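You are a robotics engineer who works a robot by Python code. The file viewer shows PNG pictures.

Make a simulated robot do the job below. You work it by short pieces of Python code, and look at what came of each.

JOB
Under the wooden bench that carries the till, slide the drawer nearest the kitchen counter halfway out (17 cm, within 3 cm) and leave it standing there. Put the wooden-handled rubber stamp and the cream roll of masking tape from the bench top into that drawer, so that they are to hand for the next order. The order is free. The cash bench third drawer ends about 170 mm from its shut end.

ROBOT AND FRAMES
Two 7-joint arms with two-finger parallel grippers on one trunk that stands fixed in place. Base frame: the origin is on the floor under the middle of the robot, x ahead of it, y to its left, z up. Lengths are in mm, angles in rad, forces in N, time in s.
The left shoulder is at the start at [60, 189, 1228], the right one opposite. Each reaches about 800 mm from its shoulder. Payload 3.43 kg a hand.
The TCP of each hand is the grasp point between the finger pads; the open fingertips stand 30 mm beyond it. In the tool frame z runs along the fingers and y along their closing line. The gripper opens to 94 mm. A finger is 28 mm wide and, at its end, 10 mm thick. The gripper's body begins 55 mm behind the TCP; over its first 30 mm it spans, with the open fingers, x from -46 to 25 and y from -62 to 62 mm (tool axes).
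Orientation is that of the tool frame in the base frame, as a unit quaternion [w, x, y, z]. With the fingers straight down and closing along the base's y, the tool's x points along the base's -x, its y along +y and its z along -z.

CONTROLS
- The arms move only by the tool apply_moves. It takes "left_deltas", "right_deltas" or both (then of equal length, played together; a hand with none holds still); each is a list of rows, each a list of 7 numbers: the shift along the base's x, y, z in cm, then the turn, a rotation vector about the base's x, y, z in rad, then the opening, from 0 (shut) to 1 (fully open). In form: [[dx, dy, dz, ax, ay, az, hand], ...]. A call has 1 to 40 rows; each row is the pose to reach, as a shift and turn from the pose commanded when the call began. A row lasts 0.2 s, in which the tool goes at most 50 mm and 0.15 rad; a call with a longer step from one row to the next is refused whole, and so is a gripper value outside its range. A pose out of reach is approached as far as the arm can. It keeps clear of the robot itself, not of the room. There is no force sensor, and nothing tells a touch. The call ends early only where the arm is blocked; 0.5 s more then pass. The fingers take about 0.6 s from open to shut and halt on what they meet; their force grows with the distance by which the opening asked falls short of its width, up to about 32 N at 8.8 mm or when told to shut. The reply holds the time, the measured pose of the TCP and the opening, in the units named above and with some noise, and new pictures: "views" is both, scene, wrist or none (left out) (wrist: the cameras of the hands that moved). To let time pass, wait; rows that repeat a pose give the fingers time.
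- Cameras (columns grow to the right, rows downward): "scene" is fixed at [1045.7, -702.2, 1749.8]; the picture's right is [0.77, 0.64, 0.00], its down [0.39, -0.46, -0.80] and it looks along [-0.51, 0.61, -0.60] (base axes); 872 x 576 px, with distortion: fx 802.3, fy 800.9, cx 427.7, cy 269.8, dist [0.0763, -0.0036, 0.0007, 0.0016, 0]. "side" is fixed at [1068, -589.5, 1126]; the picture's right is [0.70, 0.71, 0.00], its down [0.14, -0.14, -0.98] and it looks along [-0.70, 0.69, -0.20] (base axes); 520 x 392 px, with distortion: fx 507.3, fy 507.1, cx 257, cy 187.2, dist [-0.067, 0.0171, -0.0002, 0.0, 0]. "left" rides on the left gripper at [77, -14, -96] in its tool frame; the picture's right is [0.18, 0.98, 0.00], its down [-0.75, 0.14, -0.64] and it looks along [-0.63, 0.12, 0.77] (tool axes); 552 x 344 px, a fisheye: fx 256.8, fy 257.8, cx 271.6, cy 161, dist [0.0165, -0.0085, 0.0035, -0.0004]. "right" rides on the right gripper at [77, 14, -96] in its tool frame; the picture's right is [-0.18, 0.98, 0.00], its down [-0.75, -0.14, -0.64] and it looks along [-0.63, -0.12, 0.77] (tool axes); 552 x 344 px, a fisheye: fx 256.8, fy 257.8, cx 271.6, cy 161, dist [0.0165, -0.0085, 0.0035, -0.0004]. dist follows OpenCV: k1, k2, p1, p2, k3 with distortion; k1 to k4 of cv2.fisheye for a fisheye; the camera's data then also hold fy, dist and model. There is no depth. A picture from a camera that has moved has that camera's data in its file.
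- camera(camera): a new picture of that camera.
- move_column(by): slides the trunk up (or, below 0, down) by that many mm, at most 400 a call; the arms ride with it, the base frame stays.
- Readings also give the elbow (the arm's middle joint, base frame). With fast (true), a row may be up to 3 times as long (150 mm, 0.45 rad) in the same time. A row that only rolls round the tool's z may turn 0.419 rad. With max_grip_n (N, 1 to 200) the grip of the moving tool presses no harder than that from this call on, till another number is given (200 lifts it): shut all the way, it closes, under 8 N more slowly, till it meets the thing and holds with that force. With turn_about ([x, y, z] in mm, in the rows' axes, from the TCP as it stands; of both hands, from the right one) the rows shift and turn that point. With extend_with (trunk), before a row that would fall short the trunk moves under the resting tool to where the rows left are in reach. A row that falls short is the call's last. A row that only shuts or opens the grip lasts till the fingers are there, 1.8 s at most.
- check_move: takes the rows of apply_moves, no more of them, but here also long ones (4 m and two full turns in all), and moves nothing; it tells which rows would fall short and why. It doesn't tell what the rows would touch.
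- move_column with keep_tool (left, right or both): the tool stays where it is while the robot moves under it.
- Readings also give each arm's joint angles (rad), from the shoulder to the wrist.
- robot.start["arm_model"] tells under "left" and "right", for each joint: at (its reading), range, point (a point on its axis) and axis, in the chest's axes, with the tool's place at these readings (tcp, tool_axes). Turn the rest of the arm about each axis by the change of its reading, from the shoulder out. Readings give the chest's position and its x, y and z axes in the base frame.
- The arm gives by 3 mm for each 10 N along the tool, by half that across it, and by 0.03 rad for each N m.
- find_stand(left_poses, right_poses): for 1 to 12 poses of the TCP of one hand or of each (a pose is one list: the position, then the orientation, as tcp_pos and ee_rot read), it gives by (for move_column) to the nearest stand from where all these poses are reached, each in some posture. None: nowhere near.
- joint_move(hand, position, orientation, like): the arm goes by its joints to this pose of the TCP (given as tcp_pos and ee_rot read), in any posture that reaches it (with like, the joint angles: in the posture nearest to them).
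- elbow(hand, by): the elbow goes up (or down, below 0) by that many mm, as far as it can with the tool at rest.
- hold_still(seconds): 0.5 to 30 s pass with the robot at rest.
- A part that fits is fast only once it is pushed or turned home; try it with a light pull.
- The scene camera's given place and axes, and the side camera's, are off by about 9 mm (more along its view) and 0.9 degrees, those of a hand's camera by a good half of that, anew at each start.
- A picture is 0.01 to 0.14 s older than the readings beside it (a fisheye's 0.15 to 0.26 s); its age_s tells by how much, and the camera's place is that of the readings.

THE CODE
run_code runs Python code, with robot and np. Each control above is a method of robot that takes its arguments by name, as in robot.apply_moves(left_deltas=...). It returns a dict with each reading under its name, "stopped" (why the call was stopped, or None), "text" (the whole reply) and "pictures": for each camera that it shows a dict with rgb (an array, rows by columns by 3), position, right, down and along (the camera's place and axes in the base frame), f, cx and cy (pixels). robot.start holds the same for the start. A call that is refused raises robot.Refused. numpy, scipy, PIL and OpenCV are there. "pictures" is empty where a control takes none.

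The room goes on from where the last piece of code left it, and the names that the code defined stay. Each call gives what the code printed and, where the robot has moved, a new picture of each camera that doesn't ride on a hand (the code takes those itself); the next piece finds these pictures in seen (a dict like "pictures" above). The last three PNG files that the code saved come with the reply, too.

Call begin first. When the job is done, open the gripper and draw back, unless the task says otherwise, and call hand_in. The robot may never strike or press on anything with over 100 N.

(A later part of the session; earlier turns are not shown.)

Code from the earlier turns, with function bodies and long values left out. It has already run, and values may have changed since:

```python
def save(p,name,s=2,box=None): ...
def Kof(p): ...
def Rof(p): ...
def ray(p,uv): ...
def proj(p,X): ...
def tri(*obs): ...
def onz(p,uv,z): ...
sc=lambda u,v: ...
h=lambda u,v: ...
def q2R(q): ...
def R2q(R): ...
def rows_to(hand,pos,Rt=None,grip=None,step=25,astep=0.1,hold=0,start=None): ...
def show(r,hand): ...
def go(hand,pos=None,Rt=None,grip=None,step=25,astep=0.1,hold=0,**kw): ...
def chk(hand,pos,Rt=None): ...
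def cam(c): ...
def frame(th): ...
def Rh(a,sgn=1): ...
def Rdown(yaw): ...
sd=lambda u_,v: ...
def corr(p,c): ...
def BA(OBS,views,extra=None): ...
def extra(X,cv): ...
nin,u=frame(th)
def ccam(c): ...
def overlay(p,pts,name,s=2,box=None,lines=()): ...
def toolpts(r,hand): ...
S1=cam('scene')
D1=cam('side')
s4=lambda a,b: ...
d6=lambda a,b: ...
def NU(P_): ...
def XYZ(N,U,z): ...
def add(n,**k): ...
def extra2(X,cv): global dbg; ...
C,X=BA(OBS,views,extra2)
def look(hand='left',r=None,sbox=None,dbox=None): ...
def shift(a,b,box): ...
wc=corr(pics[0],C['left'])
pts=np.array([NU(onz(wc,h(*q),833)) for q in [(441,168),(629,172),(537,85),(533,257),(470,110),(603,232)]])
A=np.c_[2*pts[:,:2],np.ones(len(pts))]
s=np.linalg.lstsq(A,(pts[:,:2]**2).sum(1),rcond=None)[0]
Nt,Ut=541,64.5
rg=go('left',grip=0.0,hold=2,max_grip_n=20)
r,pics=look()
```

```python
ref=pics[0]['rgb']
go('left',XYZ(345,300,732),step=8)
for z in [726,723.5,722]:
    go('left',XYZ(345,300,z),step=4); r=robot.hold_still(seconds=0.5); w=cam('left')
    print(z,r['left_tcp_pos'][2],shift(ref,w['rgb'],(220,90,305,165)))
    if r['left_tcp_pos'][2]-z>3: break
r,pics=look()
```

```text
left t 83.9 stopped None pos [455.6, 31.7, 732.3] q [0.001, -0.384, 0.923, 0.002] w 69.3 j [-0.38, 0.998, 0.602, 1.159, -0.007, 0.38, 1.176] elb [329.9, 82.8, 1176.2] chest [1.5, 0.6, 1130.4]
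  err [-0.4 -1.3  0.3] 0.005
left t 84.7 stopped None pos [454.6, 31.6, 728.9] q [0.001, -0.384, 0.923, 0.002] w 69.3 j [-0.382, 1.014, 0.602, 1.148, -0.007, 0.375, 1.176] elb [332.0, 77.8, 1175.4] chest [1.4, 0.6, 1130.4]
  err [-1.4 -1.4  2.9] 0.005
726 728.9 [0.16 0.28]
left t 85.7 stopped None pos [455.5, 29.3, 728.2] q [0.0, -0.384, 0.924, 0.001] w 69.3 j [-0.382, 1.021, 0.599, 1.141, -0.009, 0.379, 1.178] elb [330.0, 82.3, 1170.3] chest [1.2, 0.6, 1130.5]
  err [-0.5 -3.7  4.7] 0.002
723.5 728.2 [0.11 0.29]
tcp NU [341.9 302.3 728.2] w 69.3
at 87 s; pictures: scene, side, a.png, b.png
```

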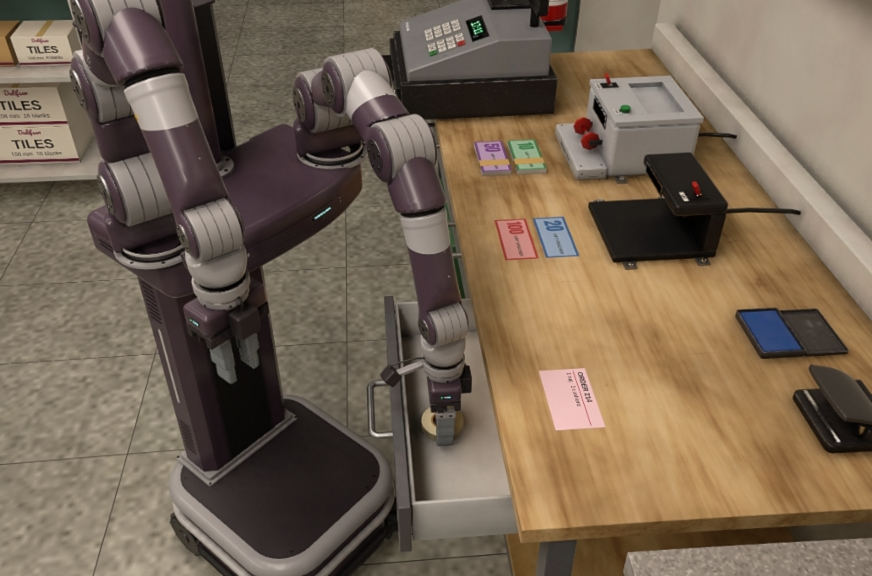

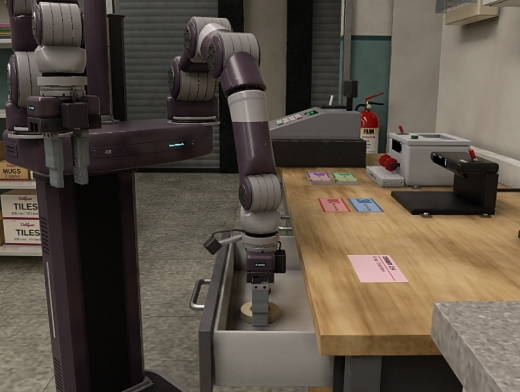

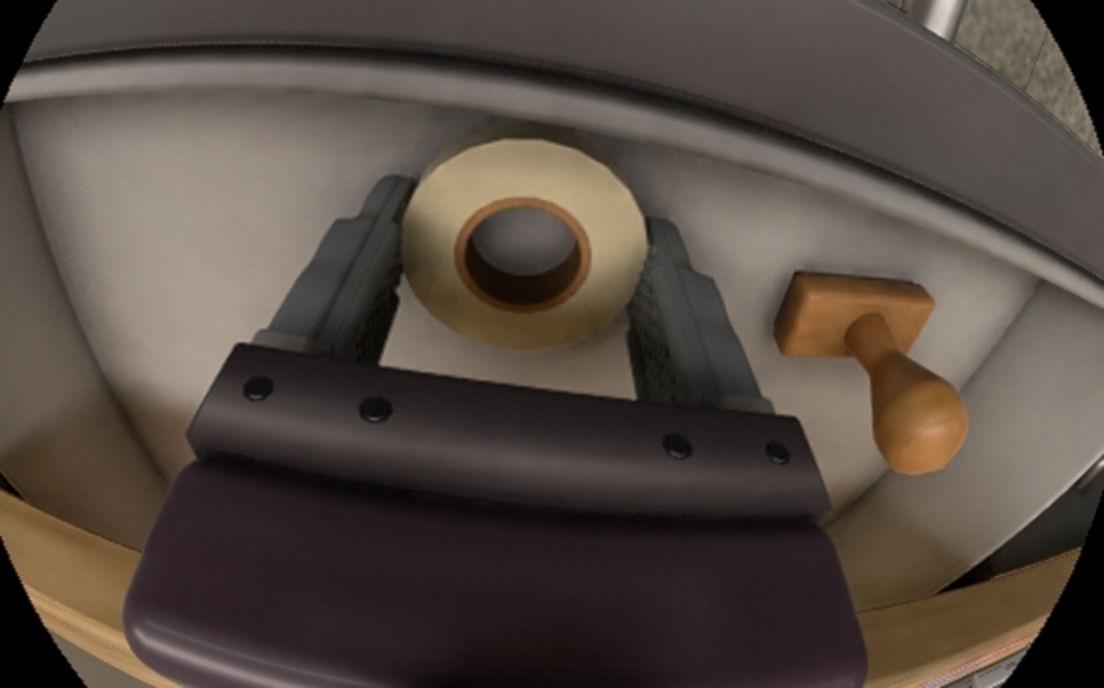

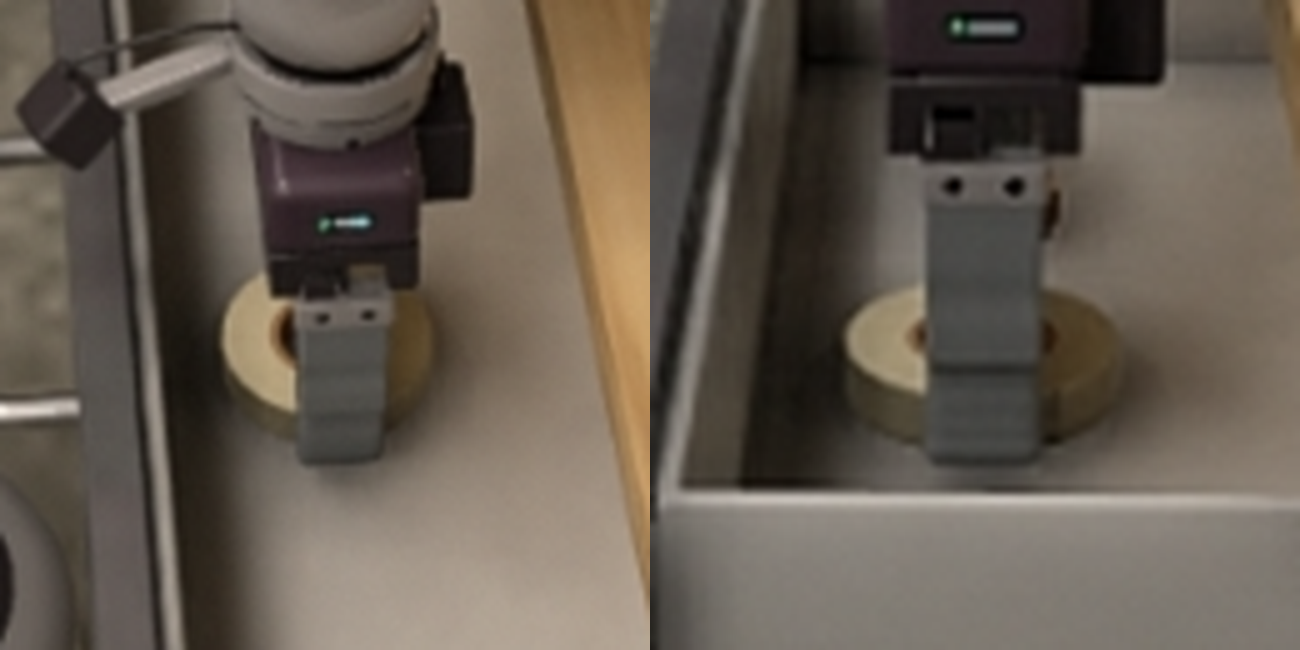

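```python
go('left',XYZ(345,300,722),step=4)
for i in range(2):
    r=robot.hold_still(seconds=0.5); show(r,'left')
r,pics=look()
```

```text
left t 87.1 stopped None pos [455.6, 29.2, 728.1] q [0.0, -0.384, 0.923, 0.002] w 69.3 j [-0.382, 1.025, 0.597, 1.138, -0.007, 0.384, 1.178] elb [329.9, 81.4, 1172.8] chest [0.8, 0.5, 1130.5]
  err [-0.4 -3.8  6.1] 0.004
left t 87.6 stopped None pos [455.6, 29.2, 728.1] q [0.0, -0.384, 0.923, 0.003] w 69.3 j [-0.382, 1.025, 0.597, 1.136, -0.007, 0.386, 1.178] elb [329.9, 81.4, 1172.8] chest [0.7, -1.2, 1130.0]
left t 88.1 stopped None pos [455.6, 29.2, 728.1] q [0.0, -0.384, 0.923, 0.003] w 69.3 j [-0.382, 1.025, 0.597, 1.138, -0.007, 0.386, 1.178] elb [329.9, 81.4, 1172.8] chest [0.7, -1.2, 1130.0]
tcp NU [342.  302.4 728.1] w 69.3
at 89 s; pictures: scene, side, a.png, b.png
```

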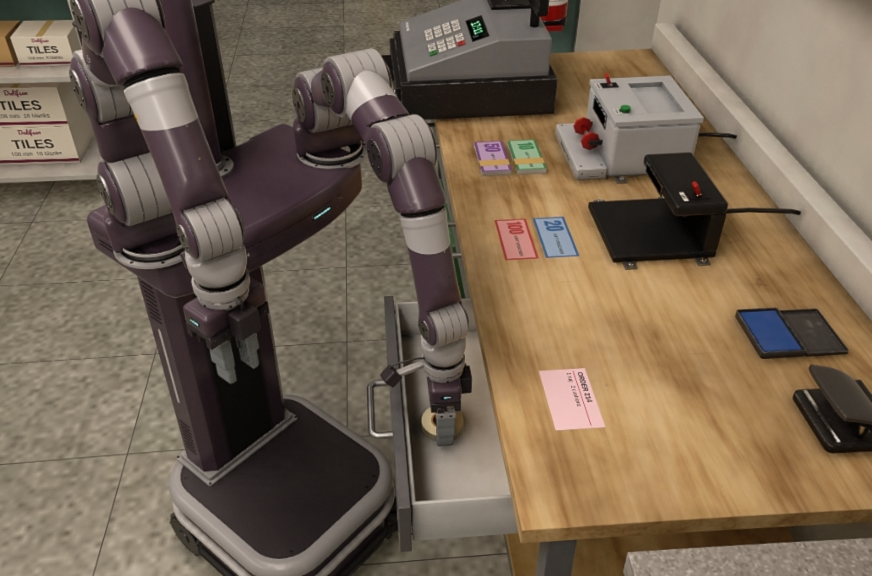

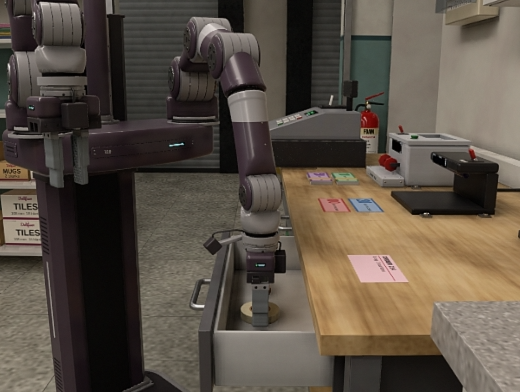

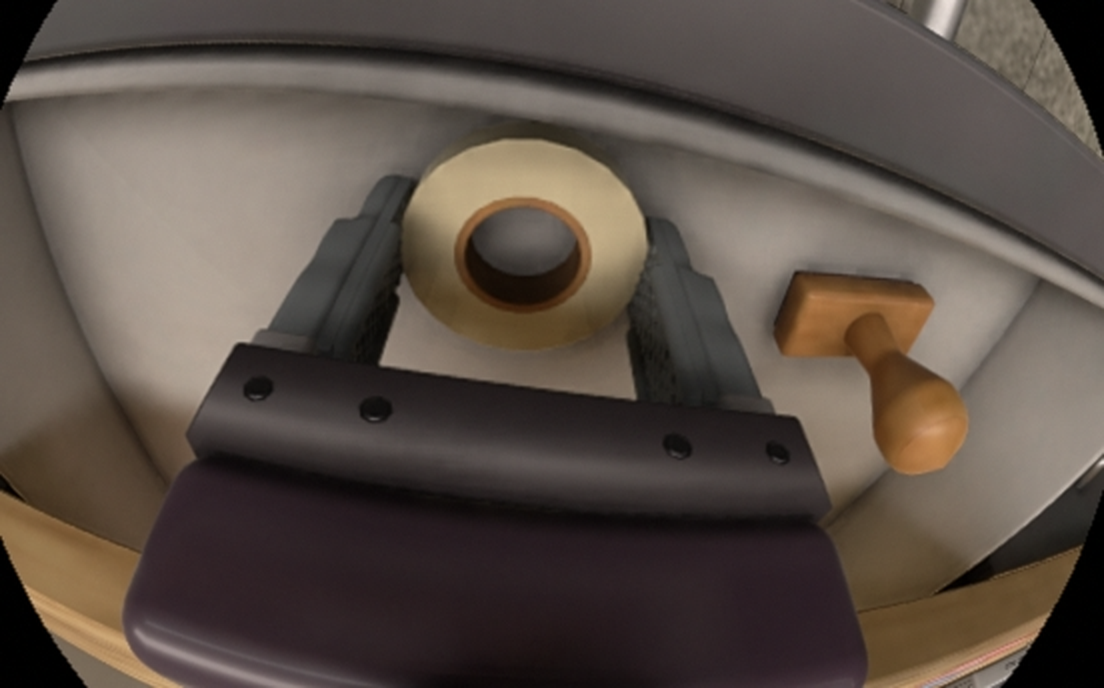

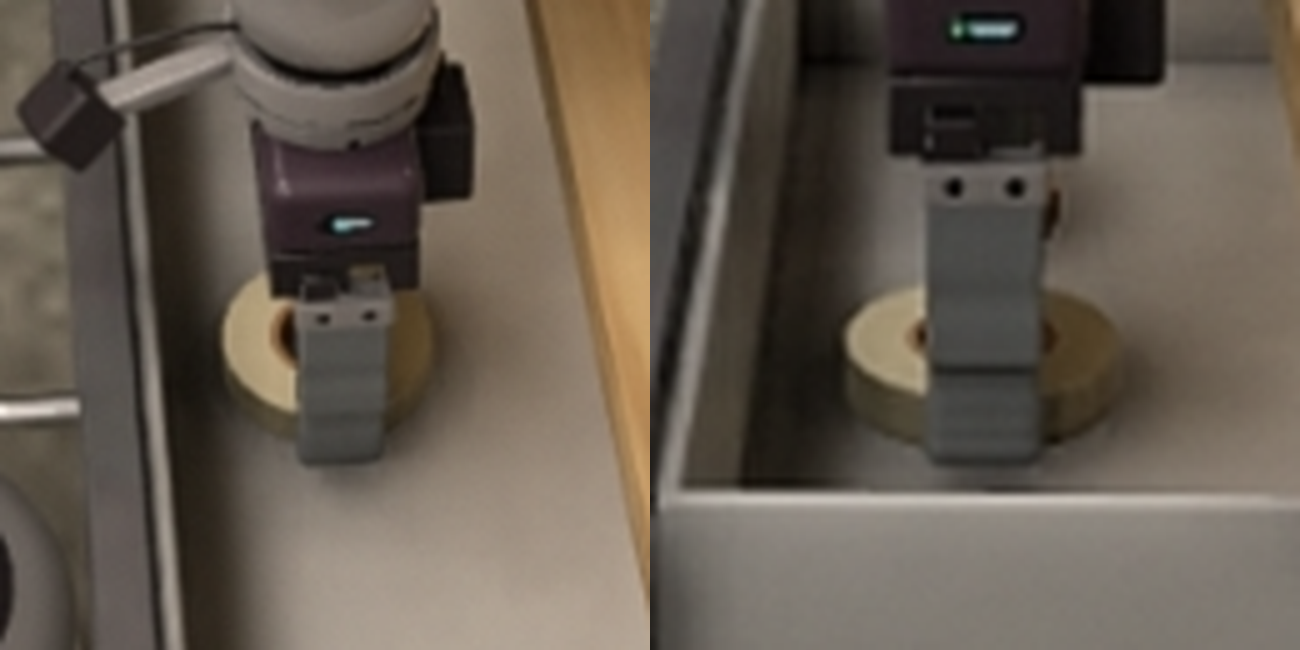

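```python
go('left',XYZ(345,300,725.5))
go('left',grip=0.8,hold=1)
go('left',grip=0.94,hold=1)
go('left',XYZ(345,300,780),step=10)
go('left',XYZ(345,280,930),step=20); robot.hold_still(seconds=0.5); LF=cam('left'); save(LF,'a.png')
go('left',[380,300,1040],Rdown(0),grip=1.0,step=25)
go('right',grip=1.0,hold=1)
robot.hold_still(seconds=3)
SF=cam('scene');DF=cam('side')
Sc=corr(SF,C['scene']);Dc=corr(DF,C['side'])
ln=[(X['ha']-nin*170,X['hb']-nin*170)]
overlay(Sc,[],'b.png',4,(350,280,560,570),lines=ln); overlay(Dc,[],'c.png',6,(180,220,340,392),lines=ln)
print('handle shift since opening (px)',shift(S1['rgb'],SF['rgb'],(364,372,400,445)),shift(D1['rgb'],DF['rgb'],(185,272,215,315)))
a=tri((Sc,s4(78,409)),(Dc,d6(110,362)))[0]; b=tri((Sc,s4(89,622)),(Dc,d6(66,522)))[0]
print('opening',(X['ha']-a)@nin,(X['hb']-b)@nin)
```

```text
left t 89.1 stopped None pos [456.5, 29.9, 727.7] q [0.002, -0.384, 0.923, 0.001] w 69.3 j [-0.382, 1.016, 0.6, 1.145, -0.007, 0.377, 1.176] elb [331.2, 81.1, 1173.1] chest [1.3, -1.4, 1130.0]
  err [ 0.5 -3.1  2.2] 0.005
left t 89.9 stopped None pos [456.6, 32.0, 729.0] q [0.001, -0.384, 0.923, 0.001] w 77.3 j [-0.382, 1.016, 0.6, 1.145, -0.009, 0.38, 1.178] elb [331.2, 81.1, 1173.1] chest [0.9, -1.4, 1130.2]
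  err [ 0.6 -1.   3.5] 0.003
left t 90.7 stopped None pos [456.8, 32.2, 729.2] q [0.0, -0.385, 0.923, 0.002] w 88.7 j [-0.38, 1.016, 0.599, 1.145, -0.009, 0.382, 1.178] elb [331.2, 81.1, 1173.1] chest [0.9, -1.4, 1130.2]
  err [ 0.8 -0.8  3.7] 0.005
left t 92.3 stopped None pos [454.6, 31.4, 780.6] q [0.0, -0.385, 0.923, 0.002] w 88.7 j [-0.38, 0.848, 0.607, 1.26, -0.009, 0.426, 1.176] elb [320.3, 87.2, 1220.7] chest [0.8, -1.3, 1130.2]
  err [-1.4 -1.6  0.6] 0.005
left t 94.4 stopped None pos [441.3, 45.7, 932.8] q [0.001, -0.385, 0.923, 0.002] w 88.7 j [-0.363, 0.428, 0.552, 1.522, -0.005, 0.641, 1.155] elb [260.7, 111.3, 1337.4] chest [0.5, 0.2, 1130.4]
  err [-0.5 -1.4  2.8] 0.005
left t 97.8 stopped None pos [380.3, 299.9, 1043.4] q [-0.002, 0.0, 1.0, 0.0] w 93.5 j [0.333, 0.044, 0.489, 1.792, 0.0, 0.819, -0.332] elb [173.6, 226.1, 1412.0] chest [0.4, -0.1, 1129.9]
  err [ 0.3 -0.1  3.4] 0.004
right t 98.8 stopped None pos [330.0, -260.8, 1000.0] q [-0.002, 0.001, 1.0, 0.0] w 94.0 j [0.262, -0.014, 0.503, 2.077, -0.002, 0.579, -0.257] elb [159.3, -213.6, 1416.1] chest [0.3, 0.0, 1129.9]
  err [ 0.  -0.8  0. ] 0.004
handle shift since opening (px) [ 0.13 -0.09] [ 0.13 -0.07]
opening 173.6579979044144 172.8441620378668
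at 102 s; pictures: scene, side, a.png, b.png, c.png
```

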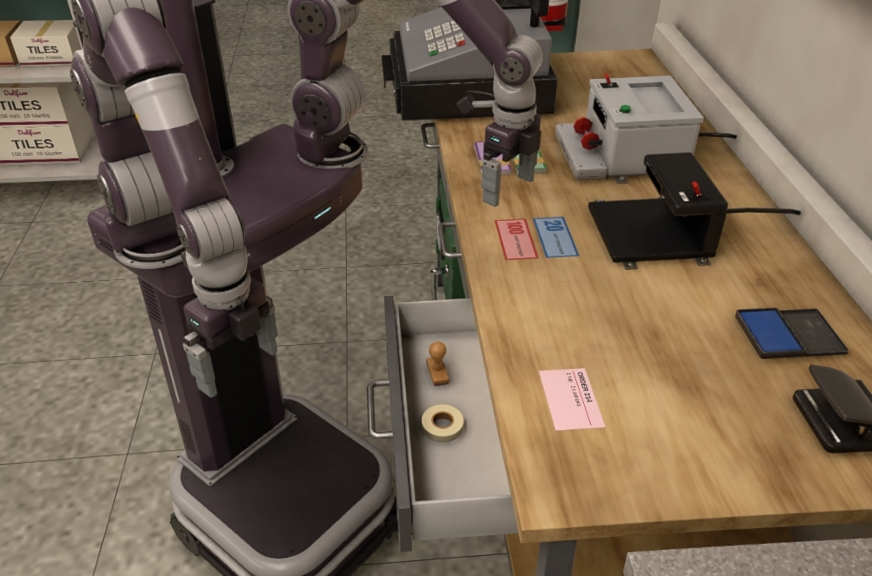

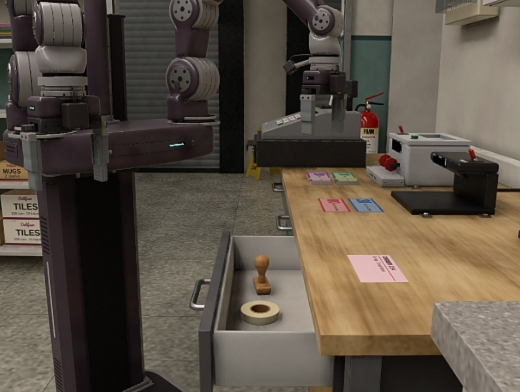

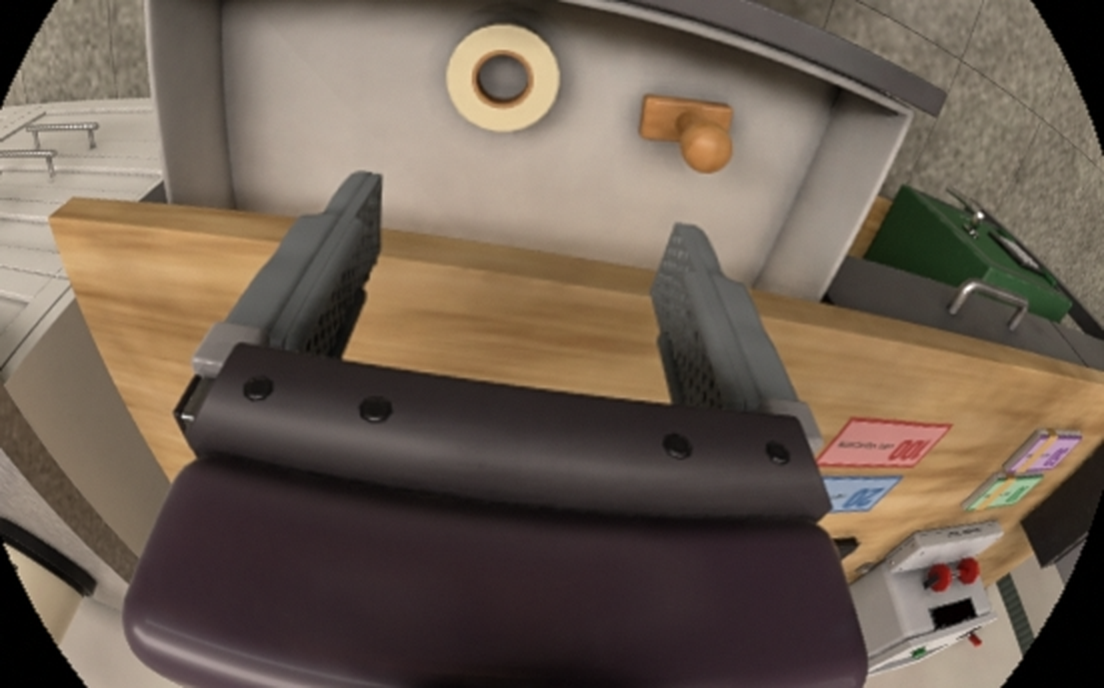

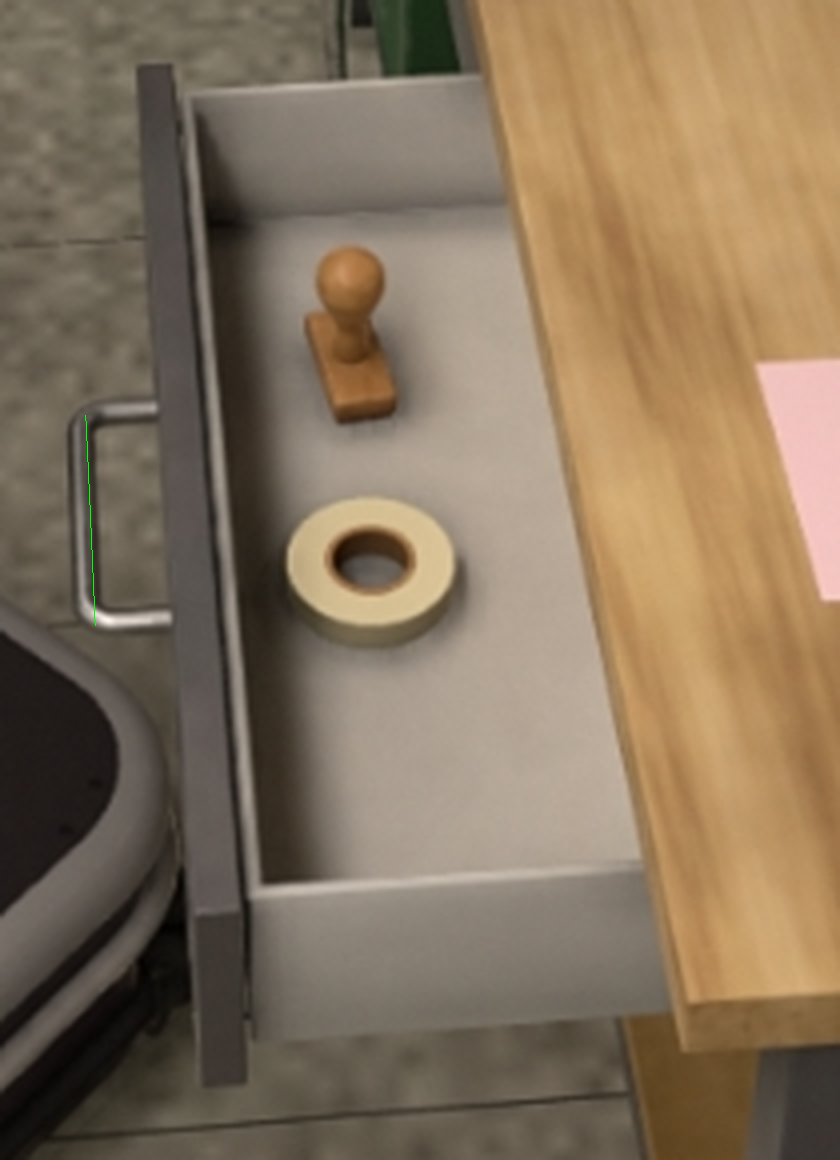

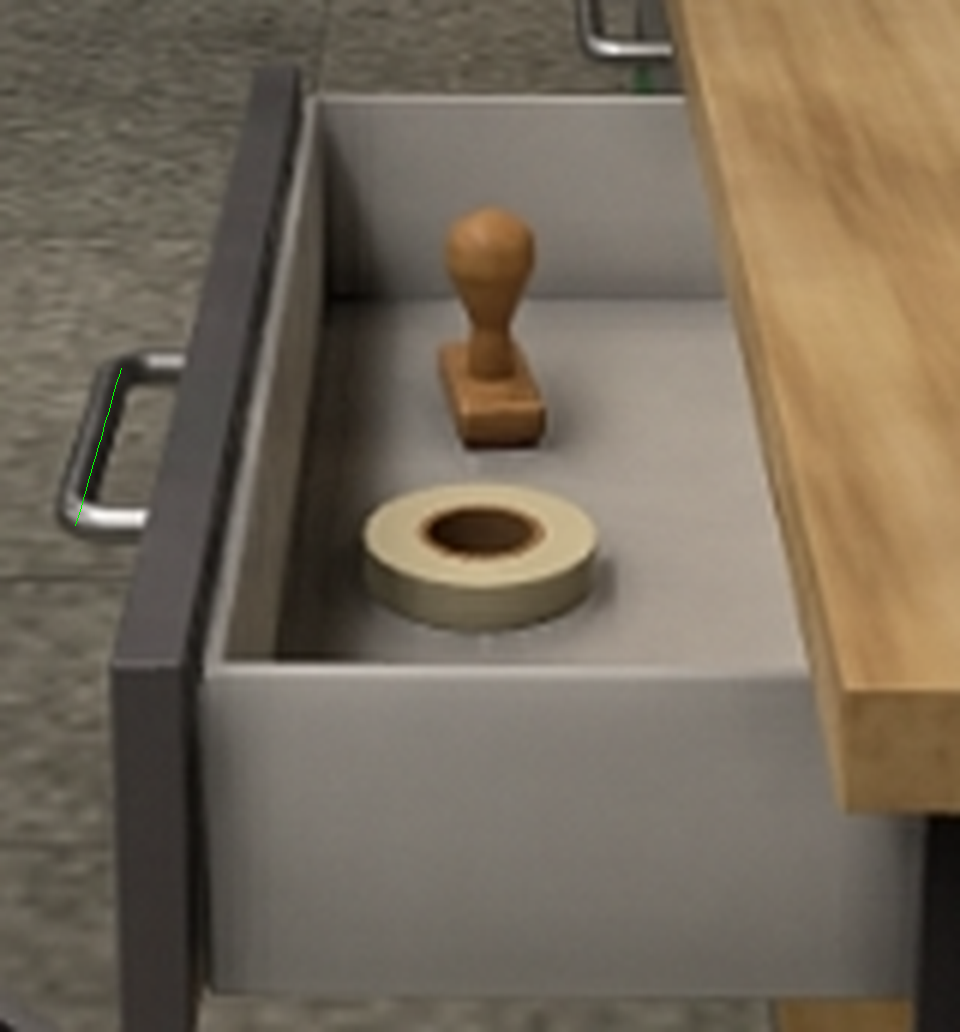

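Request:
hand_in()

```text
Handed in.
```

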